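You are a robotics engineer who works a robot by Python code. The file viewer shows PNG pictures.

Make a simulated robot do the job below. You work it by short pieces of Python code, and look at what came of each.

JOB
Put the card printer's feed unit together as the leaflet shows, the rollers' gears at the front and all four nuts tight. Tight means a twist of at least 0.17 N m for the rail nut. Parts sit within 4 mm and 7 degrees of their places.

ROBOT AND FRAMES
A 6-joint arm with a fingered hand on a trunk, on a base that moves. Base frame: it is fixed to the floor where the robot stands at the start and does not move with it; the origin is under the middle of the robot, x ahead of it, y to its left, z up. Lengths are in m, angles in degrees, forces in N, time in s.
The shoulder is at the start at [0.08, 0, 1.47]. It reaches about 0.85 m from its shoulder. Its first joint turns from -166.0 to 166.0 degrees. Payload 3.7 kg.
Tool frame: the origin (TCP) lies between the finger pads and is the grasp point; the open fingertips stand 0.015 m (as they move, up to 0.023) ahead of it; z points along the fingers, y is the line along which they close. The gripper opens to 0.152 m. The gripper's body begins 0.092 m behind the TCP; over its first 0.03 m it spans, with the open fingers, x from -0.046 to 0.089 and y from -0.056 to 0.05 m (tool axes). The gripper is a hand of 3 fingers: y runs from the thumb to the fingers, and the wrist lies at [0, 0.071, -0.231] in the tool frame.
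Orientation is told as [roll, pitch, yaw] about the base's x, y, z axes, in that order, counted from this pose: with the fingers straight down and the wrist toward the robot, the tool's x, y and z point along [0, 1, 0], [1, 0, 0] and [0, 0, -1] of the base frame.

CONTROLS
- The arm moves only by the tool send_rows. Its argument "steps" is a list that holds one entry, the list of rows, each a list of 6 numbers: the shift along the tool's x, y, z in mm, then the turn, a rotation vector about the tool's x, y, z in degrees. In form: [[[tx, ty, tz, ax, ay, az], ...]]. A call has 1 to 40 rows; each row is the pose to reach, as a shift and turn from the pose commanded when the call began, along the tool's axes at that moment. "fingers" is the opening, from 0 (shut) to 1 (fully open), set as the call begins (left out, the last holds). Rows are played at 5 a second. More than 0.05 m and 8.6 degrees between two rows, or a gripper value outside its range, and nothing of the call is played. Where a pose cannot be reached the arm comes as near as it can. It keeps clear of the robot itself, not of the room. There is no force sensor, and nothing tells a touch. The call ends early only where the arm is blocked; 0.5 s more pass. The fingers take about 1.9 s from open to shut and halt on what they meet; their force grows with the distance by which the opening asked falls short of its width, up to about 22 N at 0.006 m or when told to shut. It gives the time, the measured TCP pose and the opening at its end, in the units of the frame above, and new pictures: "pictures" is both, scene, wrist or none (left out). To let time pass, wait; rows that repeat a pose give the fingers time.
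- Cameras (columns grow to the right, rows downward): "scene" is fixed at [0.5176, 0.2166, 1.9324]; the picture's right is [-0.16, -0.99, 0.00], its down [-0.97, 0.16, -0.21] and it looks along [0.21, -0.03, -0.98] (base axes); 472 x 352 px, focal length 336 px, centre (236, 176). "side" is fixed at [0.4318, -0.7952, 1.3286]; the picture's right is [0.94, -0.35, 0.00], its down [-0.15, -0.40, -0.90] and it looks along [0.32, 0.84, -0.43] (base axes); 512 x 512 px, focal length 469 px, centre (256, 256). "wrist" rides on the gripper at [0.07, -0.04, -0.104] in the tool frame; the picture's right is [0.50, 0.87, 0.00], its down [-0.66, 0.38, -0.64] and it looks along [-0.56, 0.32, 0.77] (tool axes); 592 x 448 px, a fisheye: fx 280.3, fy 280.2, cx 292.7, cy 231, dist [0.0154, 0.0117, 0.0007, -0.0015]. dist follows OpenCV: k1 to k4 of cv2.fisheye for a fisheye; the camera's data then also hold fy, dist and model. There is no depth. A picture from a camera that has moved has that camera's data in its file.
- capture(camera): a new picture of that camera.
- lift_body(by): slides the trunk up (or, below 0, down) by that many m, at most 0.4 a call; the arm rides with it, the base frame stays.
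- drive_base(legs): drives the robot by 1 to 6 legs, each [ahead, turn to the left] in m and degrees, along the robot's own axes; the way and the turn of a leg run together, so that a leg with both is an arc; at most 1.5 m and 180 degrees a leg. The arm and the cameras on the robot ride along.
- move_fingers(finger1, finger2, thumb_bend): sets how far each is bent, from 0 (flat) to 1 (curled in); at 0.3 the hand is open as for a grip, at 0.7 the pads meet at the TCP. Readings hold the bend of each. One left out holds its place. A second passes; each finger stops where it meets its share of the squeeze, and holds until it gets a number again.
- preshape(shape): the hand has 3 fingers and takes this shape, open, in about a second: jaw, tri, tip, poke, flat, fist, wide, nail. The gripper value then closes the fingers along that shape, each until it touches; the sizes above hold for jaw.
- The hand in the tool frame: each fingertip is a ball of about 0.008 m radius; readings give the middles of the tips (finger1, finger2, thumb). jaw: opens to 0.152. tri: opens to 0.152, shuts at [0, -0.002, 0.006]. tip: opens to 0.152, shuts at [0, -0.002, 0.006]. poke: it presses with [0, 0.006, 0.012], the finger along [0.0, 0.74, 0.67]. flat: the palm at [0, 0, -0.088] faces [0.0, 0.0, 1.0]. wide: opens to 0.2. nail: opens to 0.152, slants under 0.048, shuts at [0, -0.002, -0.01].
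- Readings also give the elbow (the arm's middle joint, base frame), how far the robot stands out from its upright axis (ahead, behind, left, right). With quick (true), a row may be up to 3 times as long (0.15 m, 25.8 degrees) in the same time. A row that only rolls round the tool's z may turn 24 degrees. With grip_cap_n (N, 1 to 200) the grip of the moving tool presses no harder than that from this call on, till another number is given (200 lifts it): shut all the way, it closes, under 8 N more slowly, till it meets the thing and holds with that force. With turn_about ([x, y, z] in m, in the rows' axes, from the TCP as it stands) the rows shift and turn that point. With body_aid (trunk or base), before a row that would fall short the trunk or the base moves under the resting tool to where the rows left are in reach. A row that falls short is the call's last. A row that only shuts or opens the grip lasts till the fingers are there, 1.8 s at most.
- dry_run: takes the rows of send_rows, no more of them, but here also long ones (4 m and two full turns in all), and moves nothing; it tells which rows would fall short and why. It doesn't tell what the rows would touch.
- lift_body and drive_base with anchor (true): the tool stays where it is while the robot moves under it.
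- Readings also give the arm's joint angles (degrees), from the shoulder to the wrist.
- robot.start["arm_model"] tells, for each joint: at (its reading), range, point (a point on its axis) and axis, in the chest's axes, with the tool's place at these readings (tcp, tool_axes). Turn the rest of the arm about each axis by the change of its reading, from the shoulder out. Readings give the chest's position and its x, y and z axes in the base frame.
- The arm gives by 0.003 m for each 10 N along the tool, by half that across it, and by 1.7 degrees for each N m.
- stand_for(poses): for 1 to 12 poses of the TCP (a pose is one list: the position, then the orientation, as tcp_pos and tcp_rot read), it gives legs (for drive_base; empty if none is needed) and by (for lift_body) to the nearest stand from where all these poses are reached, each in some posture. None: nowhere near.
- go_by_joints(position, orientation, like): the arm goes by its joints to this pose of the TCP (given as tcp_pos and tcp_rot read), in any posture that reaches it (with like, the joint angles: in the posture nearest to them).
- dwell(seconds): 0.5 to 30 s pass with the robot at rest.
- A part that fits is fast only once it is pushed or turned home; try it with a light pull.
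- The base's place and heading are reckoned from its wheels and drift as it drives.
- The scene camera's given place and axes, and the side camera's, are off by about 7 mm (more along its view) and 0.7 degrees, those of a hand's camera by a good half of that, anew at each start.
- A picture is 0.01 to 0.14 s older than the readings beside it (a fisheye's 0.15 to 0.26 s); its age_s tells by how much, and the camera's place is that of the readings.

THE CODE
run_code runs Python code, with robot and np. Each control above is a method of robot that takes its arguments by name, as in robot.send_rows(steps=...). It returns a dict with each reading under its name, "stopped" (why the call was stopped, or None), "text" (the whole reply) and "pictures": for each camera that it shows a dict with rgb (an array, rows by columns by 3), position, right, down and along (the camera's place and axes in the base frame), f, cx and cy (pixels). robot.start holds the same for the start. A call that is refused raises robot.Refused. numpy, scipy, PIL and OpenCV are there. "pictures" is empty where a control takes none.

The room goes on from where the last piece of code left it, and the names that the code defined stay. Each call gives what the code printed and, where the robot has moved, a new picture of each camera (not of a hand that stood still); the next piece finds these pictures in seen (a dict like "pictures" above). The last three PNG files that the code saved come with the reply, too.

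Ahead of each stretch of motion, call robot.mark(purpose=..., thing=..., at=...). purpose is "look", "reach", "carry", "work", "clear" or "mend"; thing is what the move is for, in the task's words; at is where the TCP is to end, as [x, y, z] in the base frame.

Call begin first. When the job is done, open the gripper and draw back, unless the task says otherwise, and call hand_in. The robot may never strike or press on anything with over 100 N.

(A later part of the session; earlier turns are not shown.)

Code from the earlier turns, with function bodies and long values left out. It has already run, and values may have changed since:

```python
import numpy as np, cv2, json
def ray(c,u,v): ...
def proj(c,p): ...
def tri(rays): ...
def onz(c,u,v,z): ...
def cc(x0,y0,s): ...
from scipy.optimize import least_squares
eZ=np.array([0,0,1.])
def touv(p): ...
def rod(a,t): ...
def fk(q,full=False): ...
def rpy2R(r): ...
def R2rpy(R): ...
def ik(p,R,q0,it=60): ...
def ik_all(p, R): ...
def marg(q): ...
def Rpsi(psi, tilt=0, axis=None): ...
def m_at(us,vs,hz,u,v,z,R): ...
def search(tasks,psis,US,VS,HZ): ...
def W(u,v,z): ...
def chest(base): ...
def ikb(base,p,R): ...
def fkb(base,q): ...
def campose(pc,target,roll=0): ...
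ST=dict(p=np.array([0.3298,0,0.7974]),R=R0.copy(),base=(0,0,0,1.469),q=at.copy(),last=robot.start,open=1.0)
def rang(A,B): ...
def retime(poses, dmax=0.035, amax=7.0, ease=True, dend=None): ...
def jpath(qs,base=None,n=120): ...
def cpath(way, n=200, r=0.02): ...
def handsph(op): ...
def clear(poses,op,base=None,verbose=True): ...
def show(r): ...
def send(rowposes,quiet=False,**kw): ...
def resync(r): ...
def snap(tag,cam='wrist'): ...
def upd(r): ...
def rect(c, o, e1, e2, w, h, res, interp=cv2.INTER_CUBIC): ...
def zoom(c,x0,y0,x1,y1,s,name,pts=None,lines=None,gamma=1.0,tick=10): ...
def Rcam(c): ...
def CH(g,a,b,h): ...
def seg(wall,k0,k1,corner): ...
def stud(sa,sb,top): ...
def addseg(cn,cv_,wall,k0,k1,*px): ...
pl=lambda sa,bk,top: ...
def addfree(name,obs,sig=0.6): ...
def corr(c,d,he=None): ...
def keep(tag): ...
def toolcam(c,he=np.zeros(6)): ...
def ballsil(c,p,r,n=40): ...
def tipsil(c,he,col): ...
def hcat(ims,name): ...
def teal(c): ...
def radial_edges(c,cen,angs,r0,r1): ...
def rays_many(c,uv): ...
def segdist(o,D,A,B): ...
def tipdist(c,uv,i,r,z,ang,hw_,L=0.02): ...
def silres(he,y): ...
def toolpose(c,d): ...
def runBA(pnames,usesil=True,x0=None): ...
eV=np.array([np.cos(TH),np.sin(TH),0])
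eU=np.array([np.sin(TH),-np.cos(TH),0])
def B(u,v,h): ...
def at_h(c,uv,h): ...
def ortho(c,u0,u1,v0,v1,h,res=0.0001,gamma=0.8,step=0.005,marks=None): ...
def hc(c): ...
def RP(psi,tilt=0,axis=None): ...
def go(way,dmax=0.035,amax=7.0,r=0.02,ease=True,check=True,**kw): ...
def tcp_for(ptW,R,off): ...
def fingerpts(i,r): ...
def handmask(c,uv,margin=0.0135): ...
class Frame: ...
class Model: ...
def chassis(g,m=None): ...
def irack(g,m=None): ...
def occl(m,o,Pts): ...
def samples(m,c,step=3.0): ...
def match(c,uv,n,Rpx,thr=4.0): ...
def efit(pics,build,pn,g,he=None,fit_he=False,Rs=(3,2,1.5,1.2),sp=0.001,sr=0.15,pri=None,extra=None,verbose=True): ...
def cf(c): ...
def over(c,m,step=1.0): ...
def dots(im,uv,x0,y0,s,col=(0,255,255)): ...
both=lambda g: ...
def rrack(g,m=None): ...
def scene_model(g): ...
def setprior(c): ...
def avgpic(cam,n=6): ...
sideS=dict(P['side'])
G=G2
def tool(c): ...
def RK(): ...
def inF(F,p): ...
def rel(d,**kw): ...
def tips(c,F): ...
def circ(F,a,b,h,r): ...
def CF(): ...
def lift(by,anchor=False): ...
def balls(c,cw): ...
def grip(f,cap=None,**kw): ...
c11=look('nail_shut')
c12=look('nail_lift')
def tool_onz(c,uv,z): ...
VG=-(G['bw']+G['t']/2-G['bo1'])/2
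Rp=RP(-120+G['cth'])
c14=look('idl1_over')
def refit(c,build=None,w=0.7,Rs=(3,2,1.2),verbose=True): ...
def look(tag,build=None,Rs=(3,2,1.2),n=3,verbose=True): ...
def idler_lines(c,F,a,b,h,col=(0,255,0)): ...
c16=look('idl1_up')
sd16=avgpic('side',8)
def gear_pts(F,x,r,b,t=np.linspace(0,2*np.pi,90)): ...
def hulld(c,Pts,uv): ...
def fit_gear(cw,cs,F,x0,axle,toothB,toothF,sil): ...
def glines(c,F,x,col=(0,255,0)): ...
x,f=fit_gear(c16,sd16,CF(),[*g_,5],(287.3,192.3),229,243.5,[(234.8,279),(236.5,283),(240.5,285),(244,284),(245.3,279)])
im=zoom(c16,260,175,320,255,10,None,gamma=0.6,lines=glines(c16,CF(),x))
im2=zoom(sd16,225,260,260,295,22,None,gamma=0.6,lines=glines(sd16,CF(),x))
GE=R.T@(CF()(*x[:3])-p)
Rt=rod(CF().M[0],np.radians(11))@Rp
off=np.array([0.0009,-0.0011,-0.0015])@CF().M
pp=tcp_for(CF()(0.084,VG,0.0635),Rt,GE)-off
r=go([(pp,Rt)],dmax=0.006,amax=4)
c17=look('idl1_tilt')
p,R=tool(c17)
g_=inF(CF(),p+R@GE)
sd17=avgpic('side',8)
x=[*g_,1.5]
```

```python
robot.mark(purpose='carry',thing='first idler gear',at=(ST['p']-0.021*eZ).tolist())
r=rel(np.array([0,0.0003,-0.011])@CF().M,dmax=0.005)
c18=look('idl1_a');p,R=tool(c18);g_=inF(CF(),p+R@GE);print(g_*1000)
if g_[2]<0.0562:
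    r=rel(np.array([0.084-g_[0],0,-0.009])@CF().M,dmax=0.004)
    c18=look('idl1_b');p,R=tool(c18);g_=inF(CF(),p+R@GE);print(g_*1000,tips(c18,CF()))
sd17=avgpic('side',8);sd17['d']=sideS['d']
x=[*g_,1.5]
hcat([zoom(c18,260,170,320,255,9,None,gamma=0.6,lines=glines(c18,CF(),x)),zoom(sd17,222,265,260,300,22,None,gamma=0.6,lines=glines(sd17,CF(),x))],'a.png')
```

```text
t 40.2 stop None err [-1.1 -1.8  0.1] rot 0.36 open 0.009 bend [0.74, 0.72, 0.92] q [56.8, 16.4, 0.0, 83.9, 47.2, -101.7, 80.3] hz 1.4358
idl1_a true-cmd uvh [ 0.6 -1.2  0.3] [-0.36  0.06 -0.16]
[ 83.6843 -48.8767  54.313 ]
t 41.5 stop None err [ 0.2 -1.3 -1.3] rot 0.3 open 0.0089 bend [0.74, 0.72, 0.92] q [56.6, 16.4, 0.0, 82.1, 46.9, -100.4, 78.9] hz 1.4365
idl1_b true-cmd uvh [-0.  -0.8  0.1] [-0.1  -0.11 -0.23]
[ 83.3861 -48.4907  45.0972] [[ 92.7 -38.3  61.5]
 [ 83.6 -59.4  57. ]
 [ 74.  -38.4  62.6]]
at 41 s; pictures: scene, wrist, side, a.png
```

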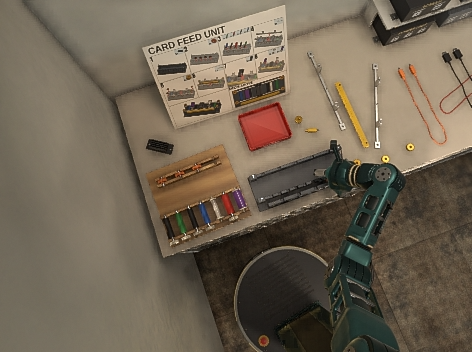

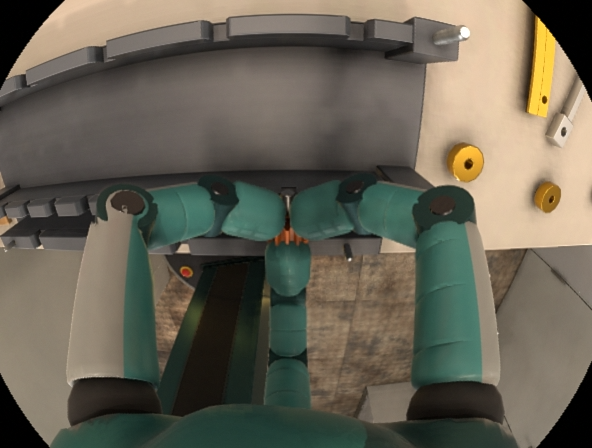

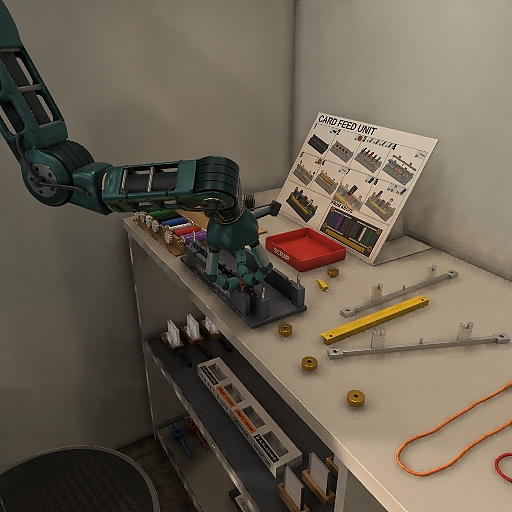

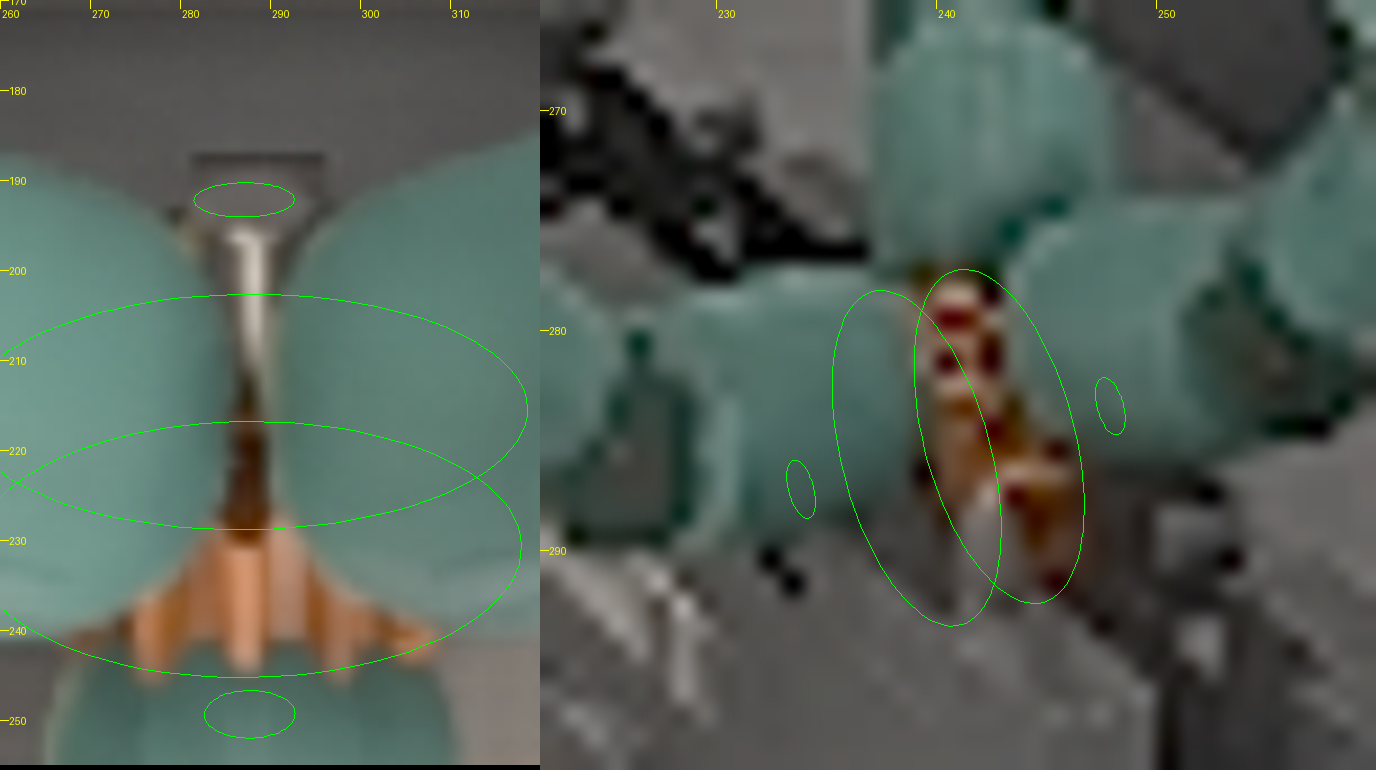

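```python
r=rel(np.array([0.0003,-0.0003,-0.0012])@CF().M,dmax=0.004)
robot.mark(purpose='clear',thing='first idler gear',at=(ST['p']+0.025*eZ).tolist())
r=grip(0.16)
r=go([(ST['p']+0.012*eZ,ST['R']),(CF()(0.075,-0.04,0.083),RP(-120))],dmax=0.012,r=0.006);print(r['fingertips'])
c19=look('idl1_done')
x=[0.084,VG,0.0407,0]
zoom(c19,250,110,380,220,8,'a.png',gamma=0.6,lines=glines(c19,CF(),x))
```

```text
t 42.5 stop None err [-0.6 -1.3 -0.6] rot 0.3 open 0.0087 bend [0.74, 0.72, 0.92] q [56.8, 16.5, 0.0, 81.7, 46.9, -100.3, 78.6] hz 1.4365
t 43.5 stop None err [-0.2 -1.2 -0.7] rot 0.36 open 0.0248 bend [0.7, 0.7, 0.55] q [56.7, 16.5, 0.0, 81.6, 46.9, -100.2, 78.6] hz 1.4365
[[0.0183, 0.0099, -0.0099], [-0.0166, 0.0099, -0.0107], [-0.0005, -0.0211, -0.0102]]
t 45.0 stop None err [ 0.4 -2.6  0.1] rot 0.16 open 0.0255 bend [0.7, 0.7, 0.55] q [51.6, 21.5, 0.0, 83.5, 41.7, -108.4, 91.4] hz 1.4365
[[0.0183, 0.0099, -0.0099], [-0.0185, 0.0101, -0.0103], [-0.0005, -0.0211, -0.0102]]
idl1_done true-cmd uvh [ 0.6 -0.9 -0.3] [0.03 0.03 0.05]
at 45 s; pictures: scene, wrist, side, a.png
```

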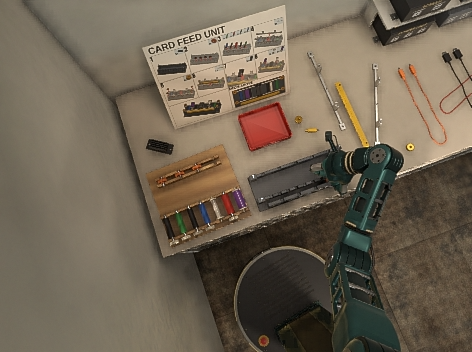

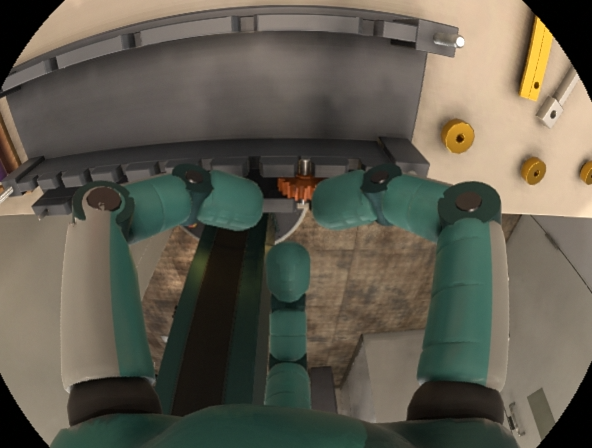

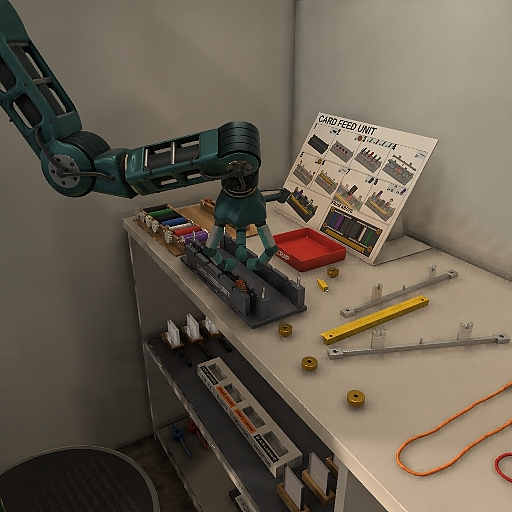

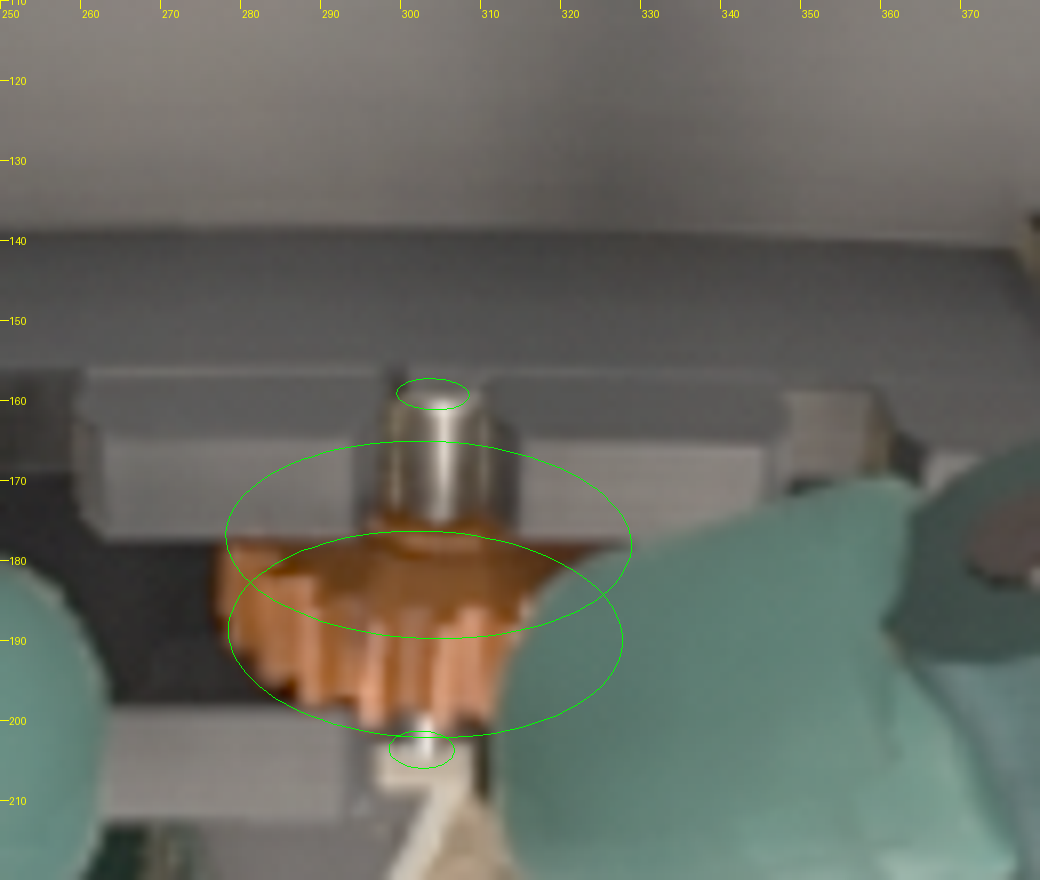

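```python
def truetcp(c,F): return inF(F,tool(c)[0])
def approach_idler(k,dl):
    a=-0.06*k;Rg=RP(-120+G['rth'])
    robot.mark(purpose='reach',thing='idler gear %d'%(k+1),at=RK()(a,0.005,0.025).tolist())
    top=RK()(a-0.0005,0.0068,0.038+dl)
    via=RK()(a+0.02,-0.008,0.088)
    go([(B(-0.13,0.075,0.09),Rg),(via,Rg),(top,Rg)],dmax=0.035,r=0.03)
    if dl: lift(-dl)
    c=look('idl%d_low'%(k+1));t=truetcp(c,RK());print(t*1000)
    d=np.array([a,0.005,0.0238])-t
    assert np.abs(d[:2]).max()<0.004
    r=go([(ST['p']+np.array([d[0],d[1],-0.003])@RK().M,Rg),(ST['p']+d@RK().M,Rg)],dmax=0.005,r=0.002)
    c=look('idl%d_touch'%(k+1));print(tips(c,RK()));return c
c=approach_idler(1,0.028)
zoom(c,230,160,350,280,6,'a.png',gamma=0.7,lines=glines(c,RK(),[-0.06,0,0.0196,0]))
```

```text
t 48.3 stop None err [-0.9 -0.5  0.2] rot 0.31 open 0.0255 bend [0.7, 0.7, 0.55] q [-1.1, 42.0, 0.0, 43.2, 34.4, -61.9, 119.3] hz 1.4365
t 49.2 stop None err [-0.2 -0.9  0.5] rot 0.42 open 0.0255 bend [0.7, 0.7, 0.55] q [-1.1, 42.0, 0.0, 42.9, 34.6, -61.5, 118.9] hz 1.41
idl2_low true-cmd uvh [-1.6 -1.4 -0.8] [ 0.22  0.11 -0.07]
[-62.1653   5.5157  37.1864]
t 50.6 stop None err [ 1.9 -0.7  2.4] rot 0.42 open 0.0256 bend [0.7, 0.7, 0.55] q [-0.8, 42.9, 0.0, 38.7, 35.7, -59.0, 116.5] hz 1.4087
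idl2_touch true-cmd uvh [-1.8 -1.   0.6] [ 0.24  0.09 -0.05]
[[-42.4  16.2  35.1]
 [-60.7 -15.7  35.4]
 [-78.7  15.5  35.5]]
at 51 s; pictures: scene, wrist, side, a.png
```

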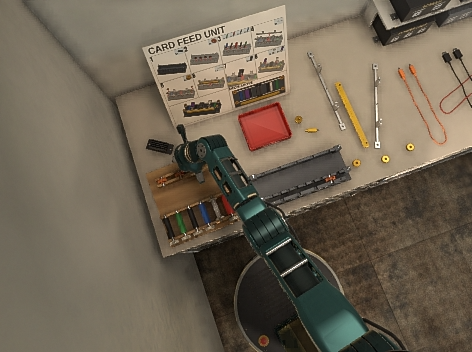

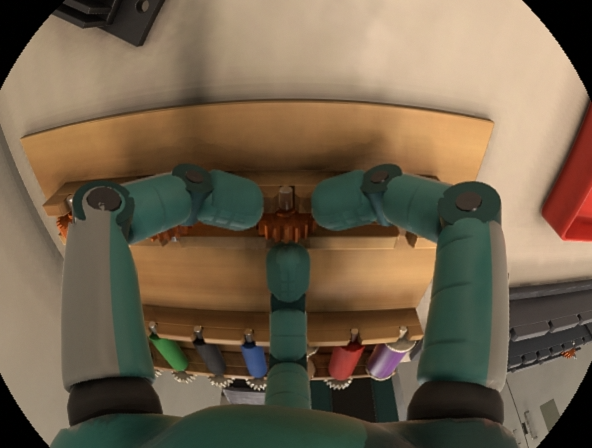

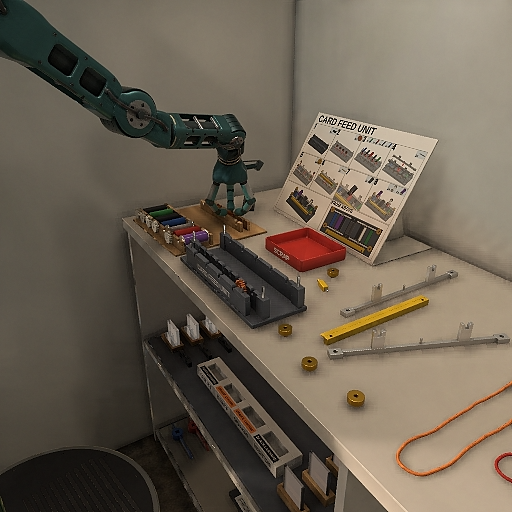

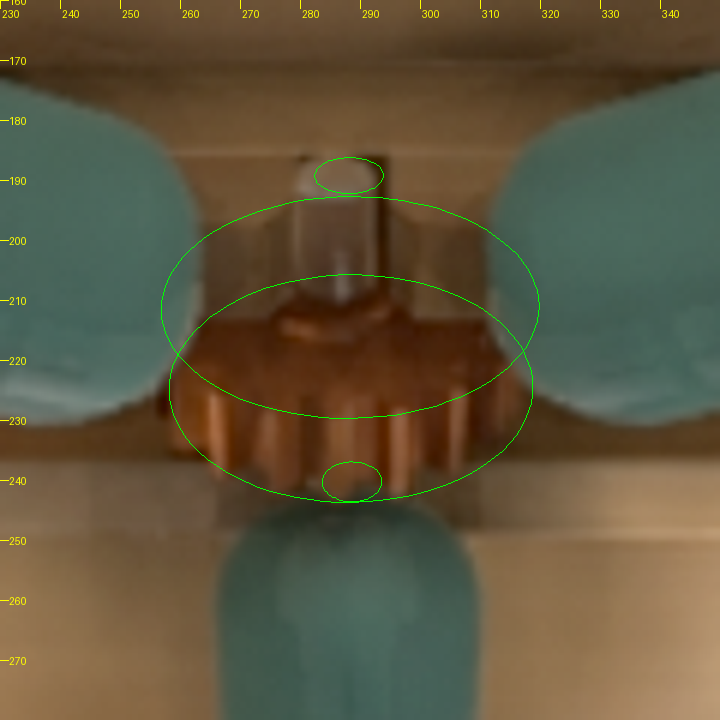

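```python
def take_idler(k):
    a=-0.06*k
    grip(0,5)
    robot.mark(purpose='carry',thing='idler gear %d'%(k+1),at=CF()(0.084-0.056*k,-0.044,0.047).tolist())
    r=rel([0,0,0.034],dmax=lambda p:0.005 if touv(p)[2]<0.036 else 0.009);print(r['fingertips'])
    c=look('idl%d_lift'%(k+1));s=avgpic('side',8);s['d']=sideS['d']
    p,R=tool(c);g=inF(RK(),p+R@GE);x=[*g,12];u,v=proj(cf(s),p)[0].astype(int)
    hcat([zoom(c,260,170,320,255,9,None,gamma=0.6,lines=glines(c,RK(),x)),zoom(s,u-18,v-14,u+18,v+16,24,None,gamma=0.6,lines=glines(s,RK(),x))],'a.png');return c,s
cL,sL=take_idler(1)
```

```text
t 51.5 stop None err [ 2.2 -1.   2.9] rot 0.41 open 0.0107 bend [0.73, 0.72, 0.6] q [-0.8, 42.9, 0.0, 38.8, 35.7, -59.0, 116.5] hz 1.4088
[[0.0123, 0.0067, -0.0101], [-0.0128, 0.0076, -0.0092], [0.0004, -0.0131, -0.01]]
t 53.4 stop None err [-1.9 -1.   0.8] rot 0.4 open 0.0099 bend [0.74, 0.73, 0.59] q [-0.8, 40.4, 0.0, 50.9, 32.9, -67.1, 122.8] hz 1.4087
[[0.0096, 0.0052, -0.0102], [-0.0098, 0.0053, -0.0099], [0.0006, -0.0143, -0.012]]
idl2_lift true-cmd uvh [-1.5 -1.5  0.3] [ 0.21  0.16 -0.14]
at 53 s; pictures: scene, wrist, side, a.png
```

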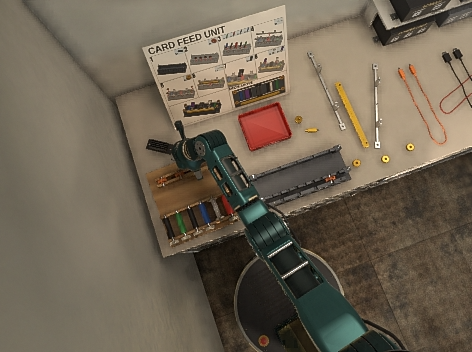

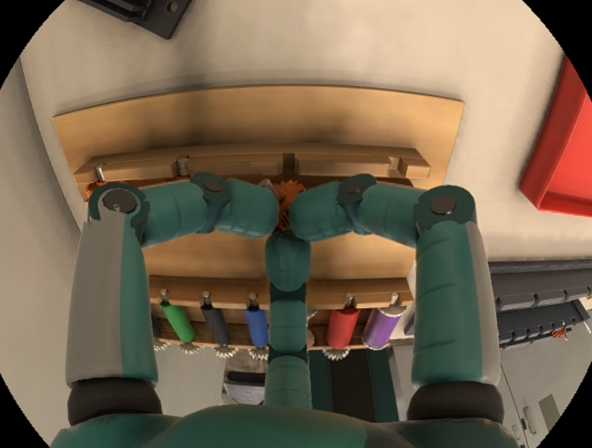

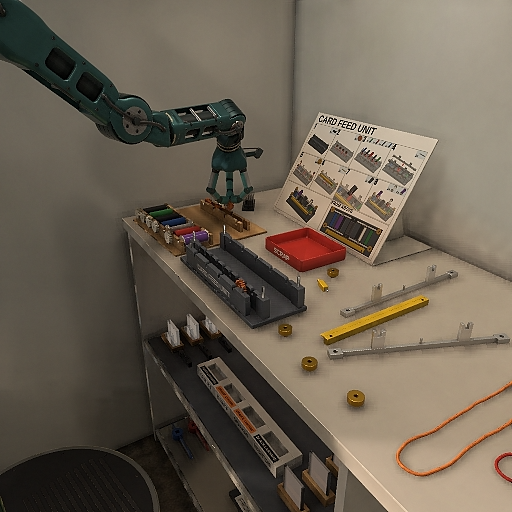

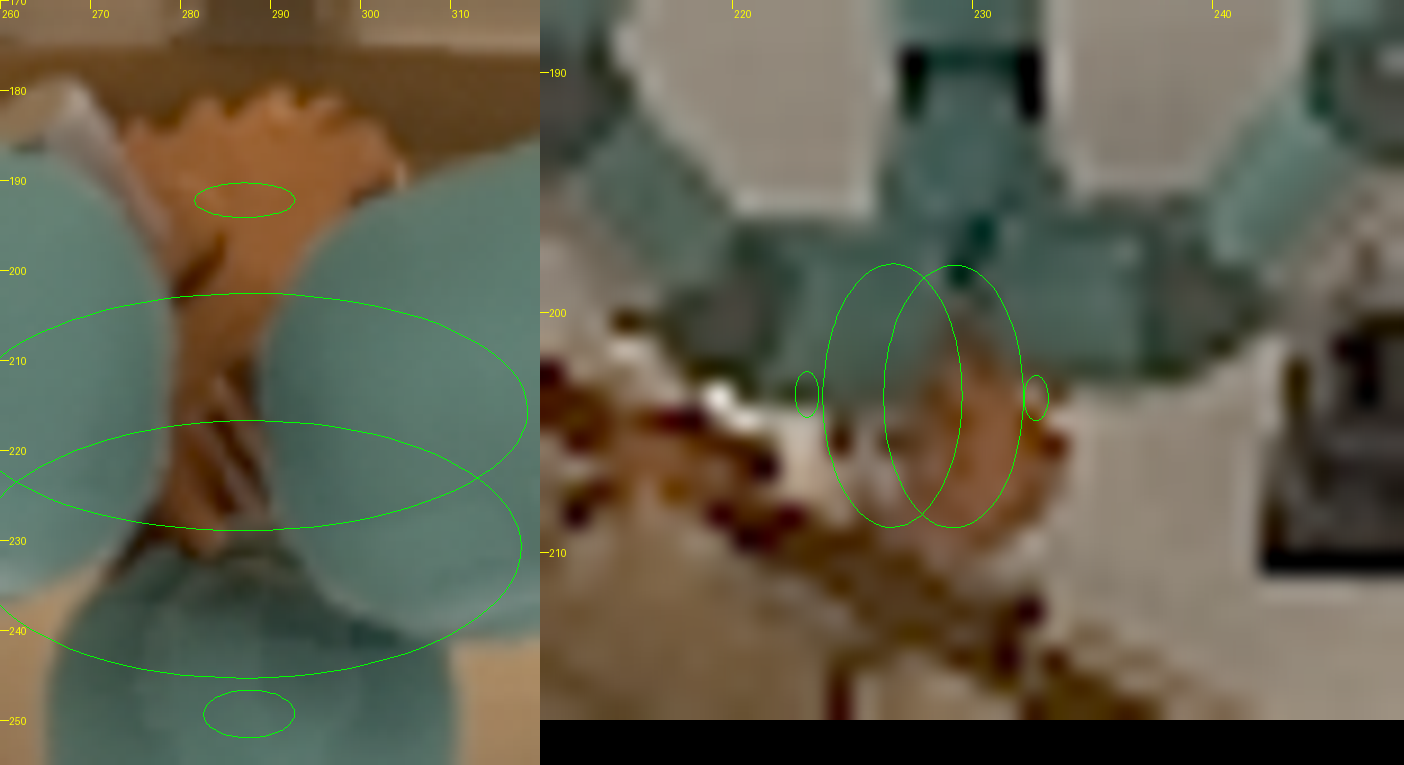

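```python
def gear_pts(F,x,r,b,t=np.linspace(0,2*np.pi,90)):
    a0,b0,h0,ti=x[:4];yw=x[4] if len(x)>4 else 0
    Rt=rod(eZ,np.radians(yw))@rod(np.array([1.,0,0]),-np.radians(ti))
    Q=np.stack([r*np.cos(t),b+0*t,r*np.sin(t)],1)@Rt.T+[a0,b0,h0];return F.o+Q@F.M
def curved(c,Pts,uv):
    Q=proj(c,Pts);return np.array([np.min(np.linalg.norm(Q-np.array(q),axis=1)) for q in uv])
F=RK();fine=np.linspace(0,2*np.pi,1500)
def res(y):
    x=y*[1e-3,1e-3,1e-3,1,1]
    r=[(proj(cf(cL),gear_pts(F,x,0,0.015)[0])[0]-(266,183))/0.7,
       hulld(cf(cL),gear_pts(F,x,0.0145,0.004),[(275,183.3),(283,180.7),(289.5,179.7),(296,180.7),(301,184),(305,190),(284.3,211.5),(279.5,216)])/0.7,
       hulld(cf(cL),np.vstack([gear_pts(F,x,0.003,0.015),gear_pts(F,x,0.003,0.0065)]),[(270,180.5),(274,187),(278.5,195)])/0.7,
       hulld(cf(sL),np.vstack([gear_pts(F,x,0.0142,s*0.004) for s in(-1,1)]),[(233.8,205.5),(232.3,208.7),(229.5,210.7),(233,203)])/0.4]
    return np.concatenate(r)
p,R=tool(cL);g=inF(F,p+R@GE)
o=least_squares(res,[g[0]*1e3,g[1]*1e3+5,g[2]*1e3-2,-20,25],diff_step=1e-3);x2=o.x*[1e-3,1e-3,1e-3,1,1];print(o.x,o.fun.round(1),inF(F,p)*1000,tips(cL,F))
cL2=look('idl2_lift_b',n=6)
hcat([zoom(cL2,250,165,325,250,10,None,gamma=0.6,lines=glines(cL,F,x2)),zoom(sL,212,188,248,218,24,None,gamma=0.6,lines=glines(sL,F,x2))],'a.png')
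```

```text
[-64.2418   1.5006  47.2425  -1.7816  25.1599] [-2.5 -1.7 -0.9 -0.7 -0.6  0.1  0.7 -2.5  2.6  0.5  1.4  1.4 -0.6  0.1  1.4  0.4  0.1] [-59.8549   4.8851  58.9139] [[-50.5  10.5  69.1]
 [-60.2  -6.3  68.8]
 [-71.9  12.5  71. ]]
idl2_lift_b true-cmd uvh [-1.4 -1.5  0.3] [ 0.2   0.16 -0.14]
at 53 s; pictures: a.png
```

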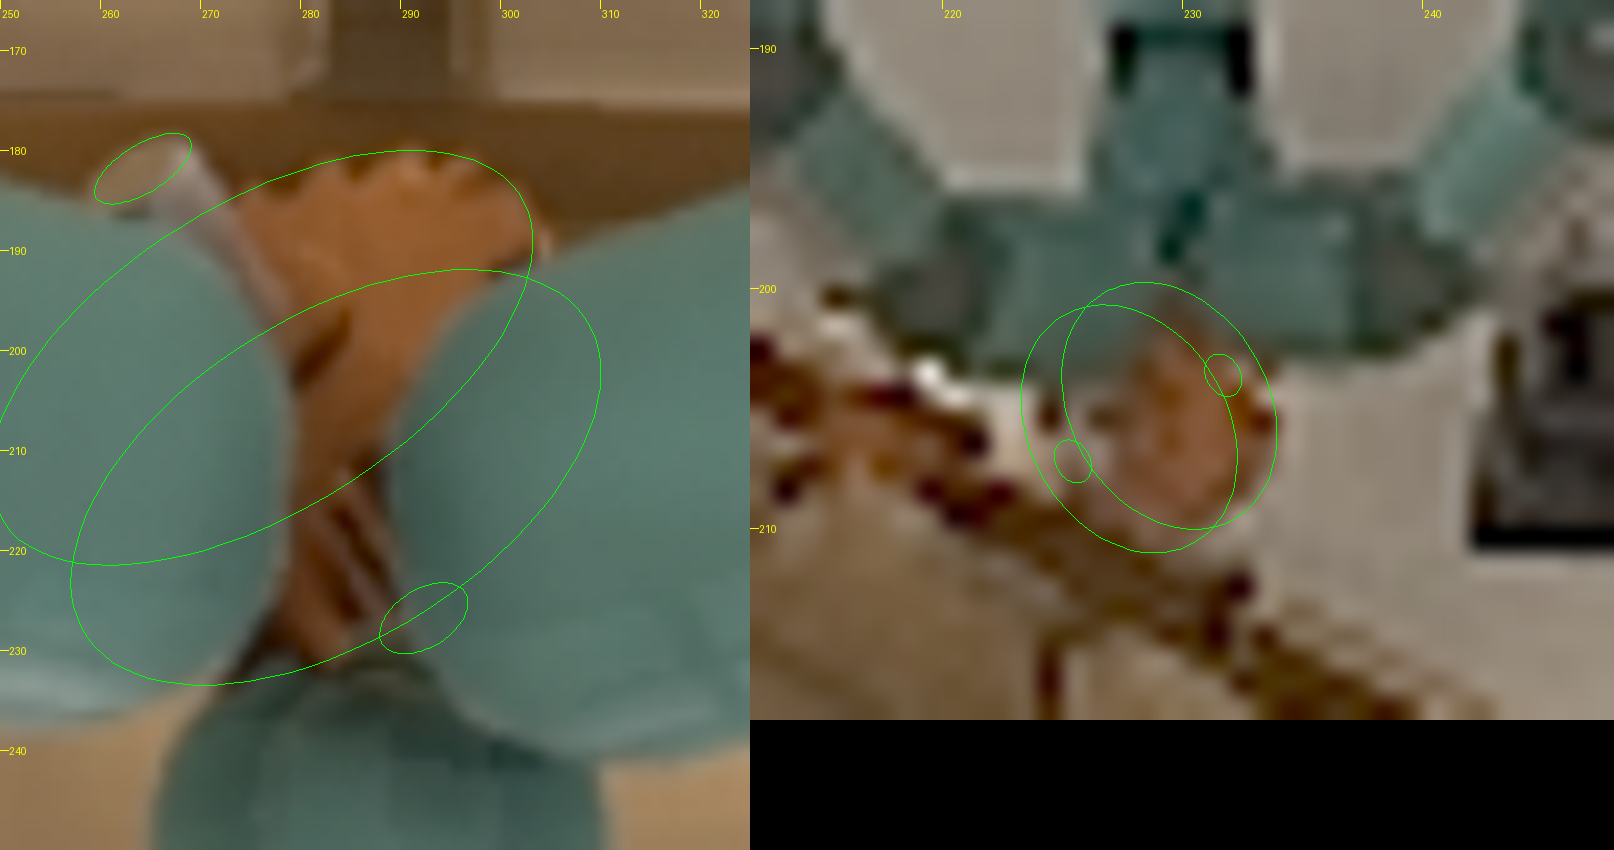

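```python
p,R=tool(cL2);GE2=R.T@(F(*x2[:3])-p);print(GE2*1000)
off=p-ST['p']
Rn=rod(eZ,np.radians(-27))@ST['R']
robot.mark(purpose='mend',thing='idler gear 2',at=F(-0.06,0,0.06).tolist())
r=go([(tcp_for(F(-0.0605,0,0.0475),Rn,GE2)-off,Rn)],dmax=0.004,amax=4);print(r['fingertips'])
cM=look('idl2_sq',n=5);sM=avgpic('side',8);sM['d']=sideS['d']
p,R=tool(cM);g=inF(F,p+R@GE2);x=[*g,x2[3],x2[4]-27];print(g*1000)
hcat([zoom(cM,250,165,325,250,10,None,gamma=0.6,lines=glines(cM,F,x)),zoom(sM,212,188,248,218,24,None,gamma=0.6,lines=glines(sM,F,x))],'a.png')
```

```text
[-5.1633 -2.0643 11.6492]
t 55.7 stop None err [-0.1 -0.8  1.2] rot 0.29 open 0.0099 bend [0.74, 0.73, 0.59] q [-3.4, 34.8, 0.0, 61.6, 16.0, -59.6, 155.2] hz 1.4087
[[0.0096, 0.0052, -0.0102], [-0.0098, 0.0053, -0.0099], [0.0006, -0.0143, -0.012]]
idl2_sq true-cmd uvh [-0.2 -1.1 -0.6] [-0.23  0.02  0.03]
[-59.2333   0.2201  46.6049]
at 56 s; pictures: scene, wrist, side, a.png
```

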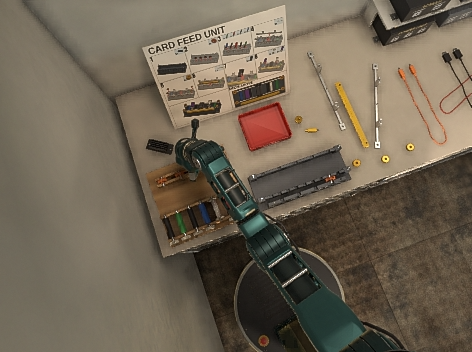

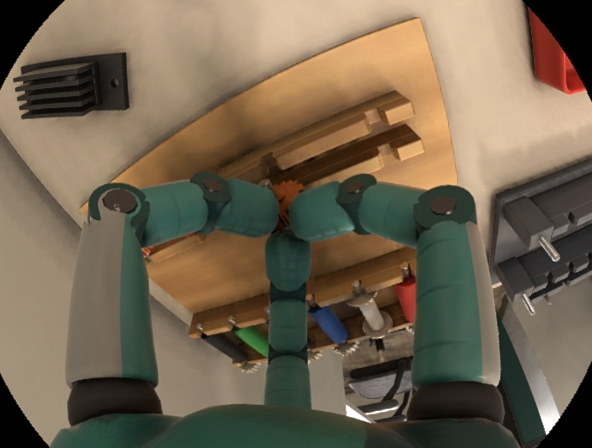

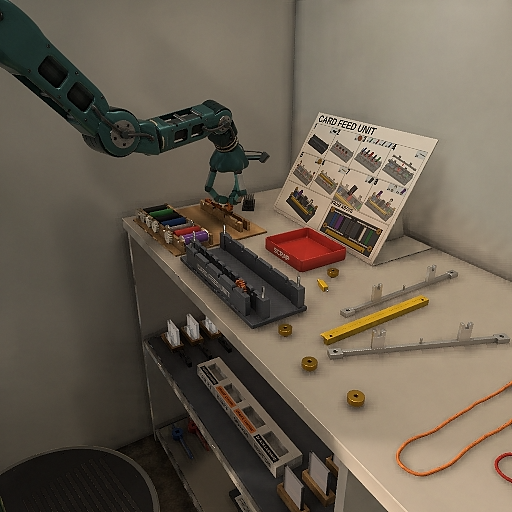

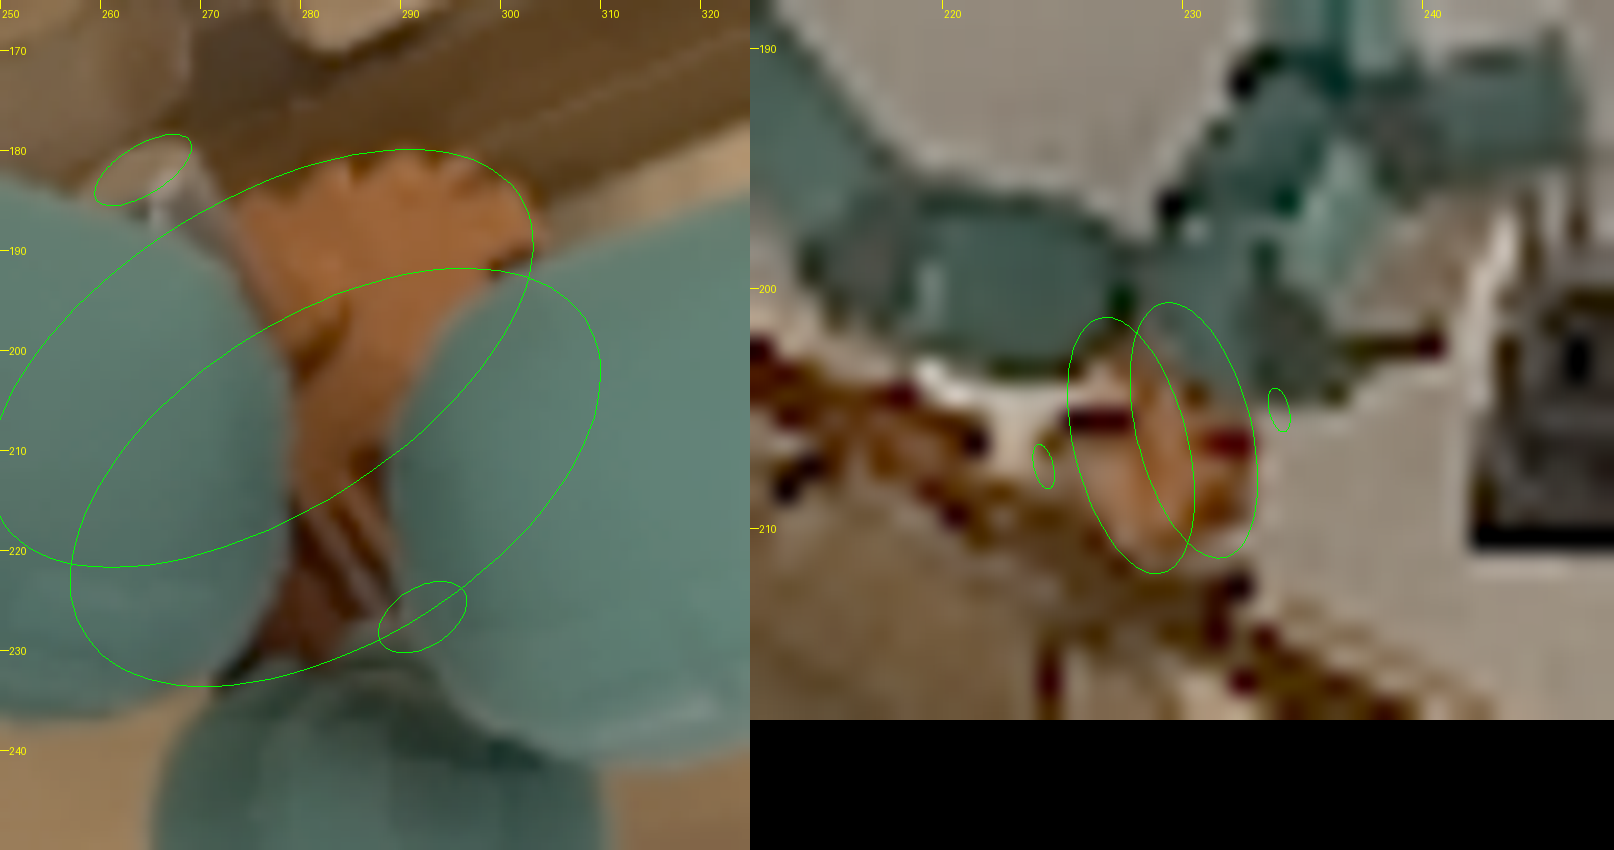

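```python
robot.mark(purpose='carry',thing='idler gear 2',at=CF()(0.028,-0.045,0.053).tolist())
Rp=rod(eZ,np.radians(G['cth']-G['rth']+1.0))@ST['R']
off=np.array([0.0004,-0.0012,-0.0003])@CF().M
pp=tcp_for(CF()(0.028,VG,0.066),Rp,GE2)-off
r=go([(ST['p']+0.03*eZ+0.005*eU,ST['R']),(B(-0.14,0.085,0.09),Rp),(pp+0.012*eZ-0.02*eU+0.015*eV,Rp),(pp,Rp)],dmax=0.02,r=0.03);print(r['fingertips'])
cM2=look('idl2_over',n=5);sM2=avgpic('side',8);sM2['d']=sideS['d']
p,R=tool(cM2);g=inF(CF(),p+R@GE2);x=[*g,x2[3],x2[4]-26];print(g*1000);u,v=proj(cf(sM2),p)[0].astype(int)
hcat([zoom(cM2,245,150,325,250,9,None,gamma=0.6,lines=glines(cM2,CF(),x)),zoom(sM2,u-18,v-10,u+18,v+24,24,None,gamma=0.6,lines=glines(sM2,CF(),x))],'a.png')
```

```text
t 60.6 stop None err [-0.9  0.2 -0.8] rot 0.32 open 0.0097 bend [0.74, 0.73, 0.59] q [46.8, 11.8, 0.0, 103.2, 37.5, -97.5, 121.0] hz 1.4087
[[0.0096, 0.0052, -0.0102], [-0.0098, 0.0053, -0.0099], [0.0006, -0.0143, -0.012]]
idl2_over true-cmd uvh [-1.5 -1.7 -0.6] [-0.11  0.07  0.05]
[ 26.057  -49.5846  65.6903]
at 61 s; pictures: scene, wrist, side, a.png
```

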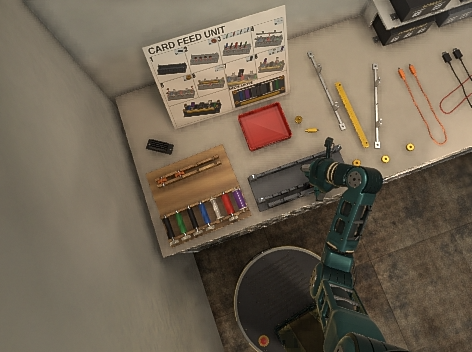

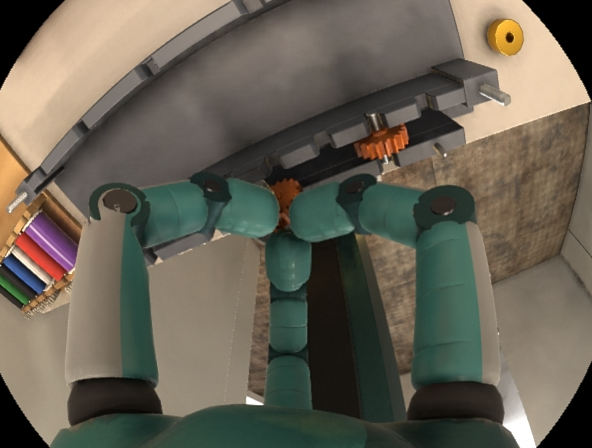

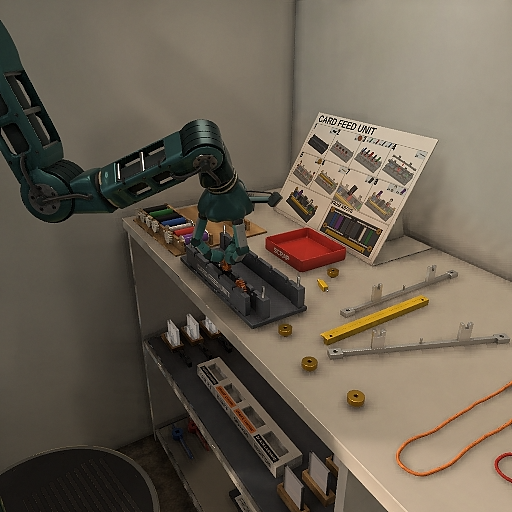

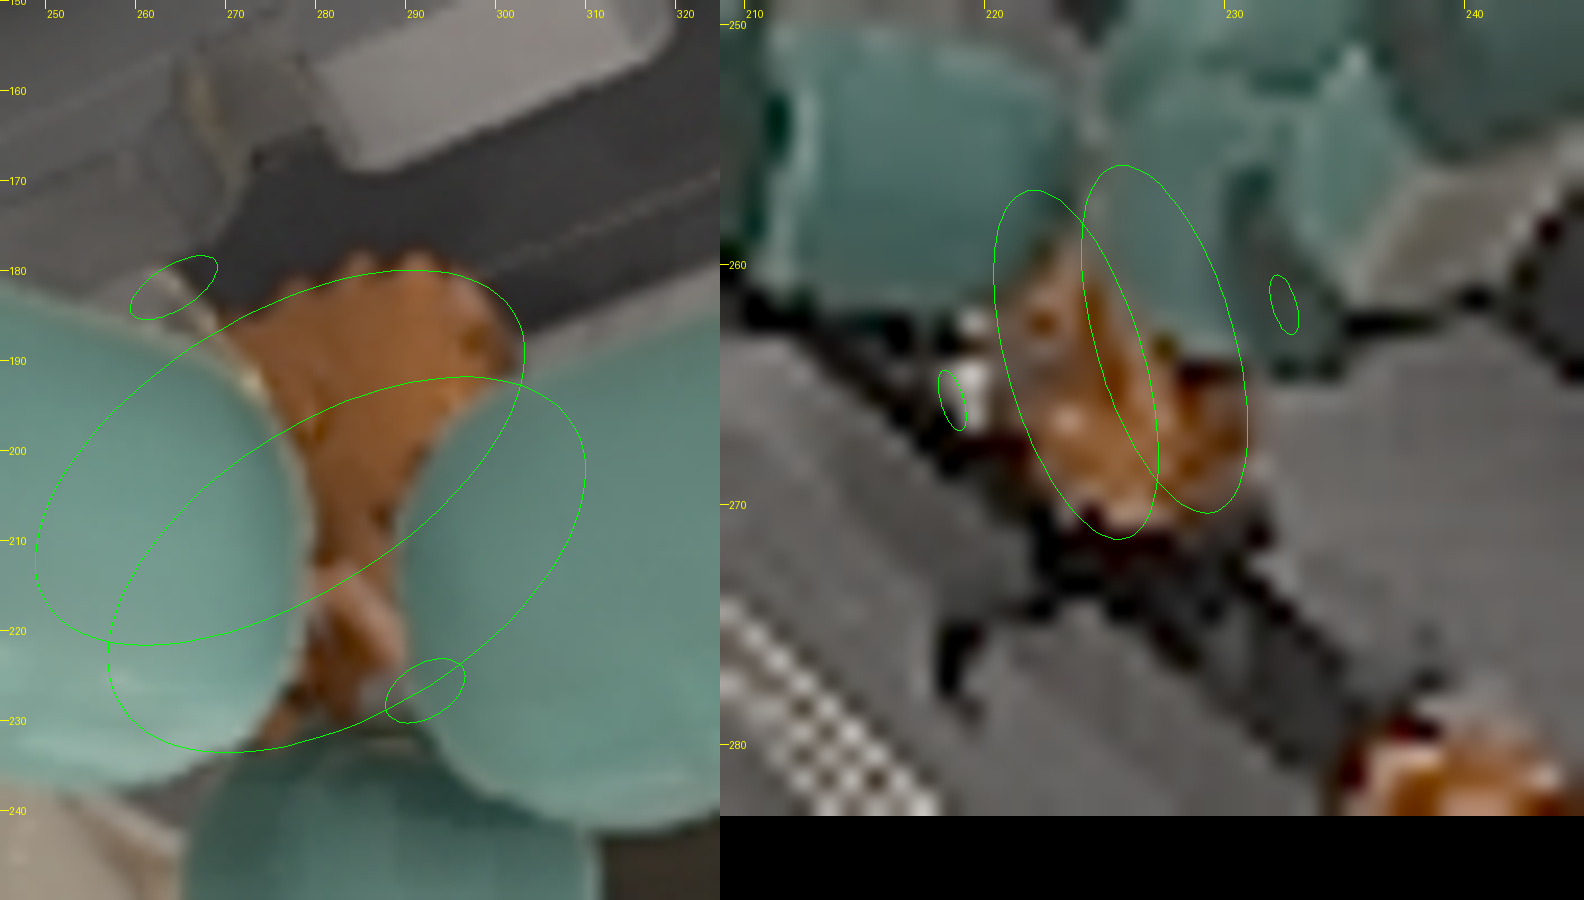

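```python
F=CF()
def fitg(cw,cs,F,x0,axend,rim,axsil,sil,front=None):
    def res(y):
        x=y*[1e-3,1e-3,1e-3,1,1]
        r=[(proj(cf(cw),gear_pts(F,x,0,0.015)[0])[0]-axend)/1.0,hulld(cf(cw),gear_pts(F,x,0.0148,0.004),rim)/0.7,
           hulld(cf(cw),np.vstack([gear_pts(F,x,0.003,0.015),gear_pts(F,x,0.003,0.0065)]),axsil)/0.7,
           hulld(cf(cs),np.vstack([gear_pts(F,x,0.0142,s*0.004) for s in(-1,1)]),sil)/0.4]
        if front is not None: r.append((proj(cf(cs),gear_pts(F,x,0,-0.015)[0])[0]-front)/0.7)
        return np.concatenate(r)
    o=least_squares(lambda y:res(y-100),np.array(x0)*[1e3,1e3,1e3,1,1]+100,diff_step=1e-3);print(o.x-100,o.fun.round(1));return (o.x-100)*[1e-3,1e-3,1e-3,1,1]
x3=fitg(cM2,sM2,F,x,(260.5,183),[(271,184.5),(278,180.5),(285.3,177.5),(291.5,177.5),(297,180),(300.5,184.5),(302.5,189),(283.5,213.5)],[(264,179),(268,185),(272.5,191.5)],[(230.7,266),(230.5,269),(229,271),(226,271.7),(223.3,269.5),(221.6,264)],(219.5,265.7))
hcat([zoom(cM2,245,160,325,240,9,None,gamma=0.6,lines=glines(cM2,CF(),x3)),zoom(sM2,u-18,v-5,u+18,v+24,24,None,gamma=0.6,lines=glines(sM2,CF(),x3))],'a.png')
```

```text
[ 25.4157 -49.2684  65.4795  -4.6808   3.7392] [-0.1  0.7  1.1  0.3 -1.1 -0.9 -0.2 -0.5 -2.7  0.9 -0.   2.   2.6  1.6  0.8 -1.9 -1.2 -0.2  2.4 -0.7  0.7]
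at 61 s; pictures: a.png
```

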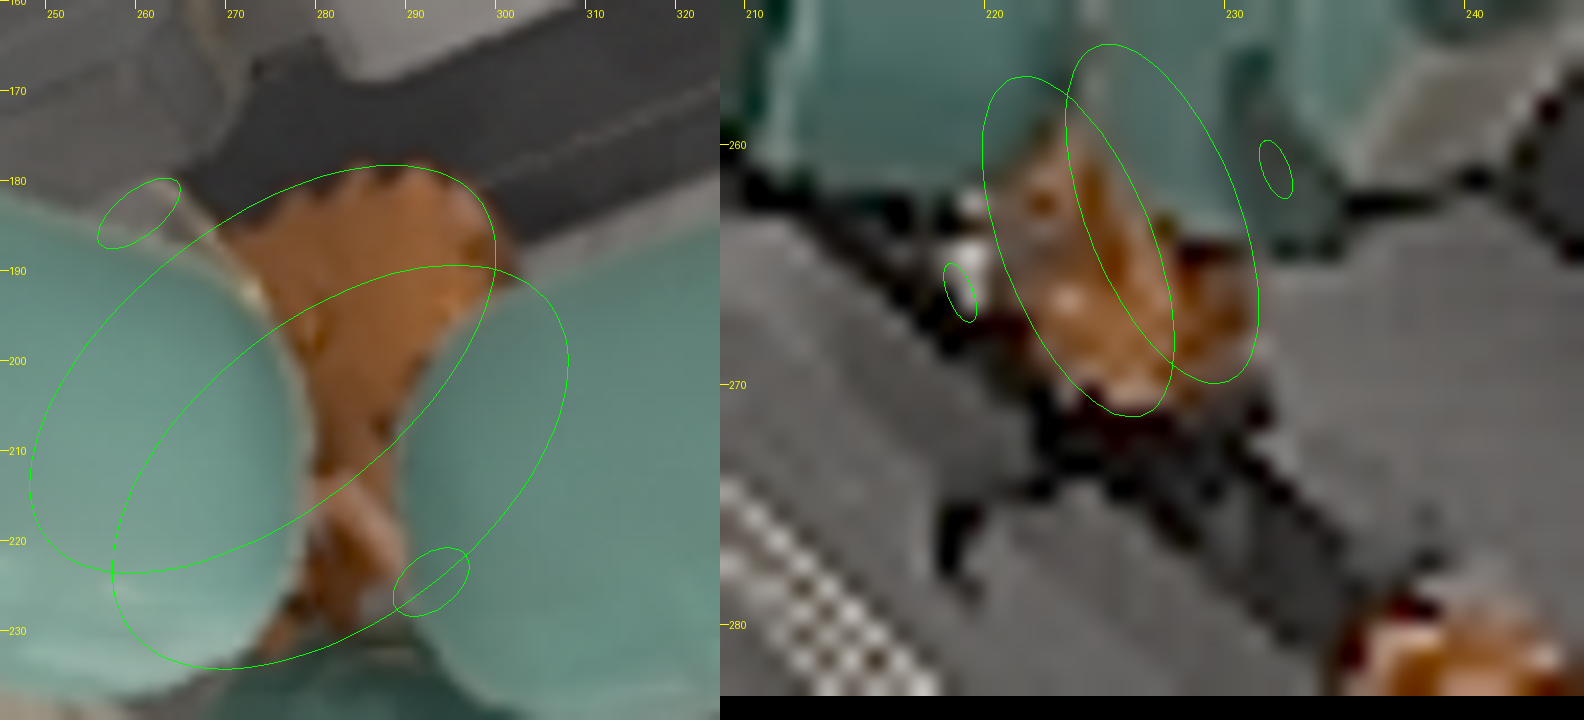

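```python
def seat_idler(c,x,a,hend,tag,corr_tilt=0.7):
    F=CF();p,R=tool(c);Ge=R.T@(F(*x[:3])-p);off=p-ST['p']
    Rn=rod(F.M[0],np.radians(x[3]*corr_tilt))@rod(eZ,np.radians(-x[4]))@ST['R']
    Rt_=Rn@ST['R'].T@R
    P1=tcp_for(F(a,VG,0.0635),Rt_,Ge)-off
    go([(P1,Rn),(P1-0.009*eZ,Rn)],dmax=0.004,amax=3,r=0.002)
    c=look(tag+'_a');p,R=tool(c);g=inF(F,p+R@Ge);print(g*1000)
    if g[2]<0.0565:
        rel(np.array([a-g[0],(VG-g[1])*0.7,hend-g[2]])@F.M,dmax=0.004)
        c=look(tag+'_b');p,R=tool(c);g=inF(F,p+R@Ge);print(g*1000,tips(c,F))
    s=avgpic('side',8);s['d']=sideS['d'];u,v=proj(cf(s),p)[0].astype(int);xx=[*g,x[3]*(1-corr_tilt),0]
    hcat([zoom(c,245,160,325,250,9,None,gamma=0.6,lines=glines(c,F,xx)),zoom(s,u-18,v-8,u+18,v+24,24,None,gamma=0.6,lines=glines(s,F,xx))],'a.png');return c
c=seat_idler(cM2,x3,0.028,0.0425,'idl2')
```

```text
t 62.3 stop None err [ 0.1 -0.9  0. ] rot 0.1 open 0.0097 bend [0.74, 0.73, 0.59] q [45.7, 12.7, 0.0, 100.4, 34.0, -95.5, 124.1] hz 1.4087
idl2_a true-cmd uvh [ 0.  -0.9 -0.2] [ 0.06 -0.21  0.05]
[ 29.6148 -48.2342  54.8619]
t 63.8 stop None err [ 1.1 -1.2 -0.9] rot 0.06 open 0.0097 bend [0.74, 0.73, 0.59] q [45.4, 12.0, 0.0, 98.5, 33.9, -93.2, 122.8] hz 1.4087
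idl2_b true-cmd uvh [-0.4 -0.7 -0.9] [ 0.12 -0.19 -0.02]
[ 27.6006 -48.5607  41.8006] [[ 44.6 -46.5  63.8]
 [ 27.8 -56.4  64. ]
 [ 27.  -34.2  64.9]]
at 64 s; pictures: scene, wrist, side, a.png
```

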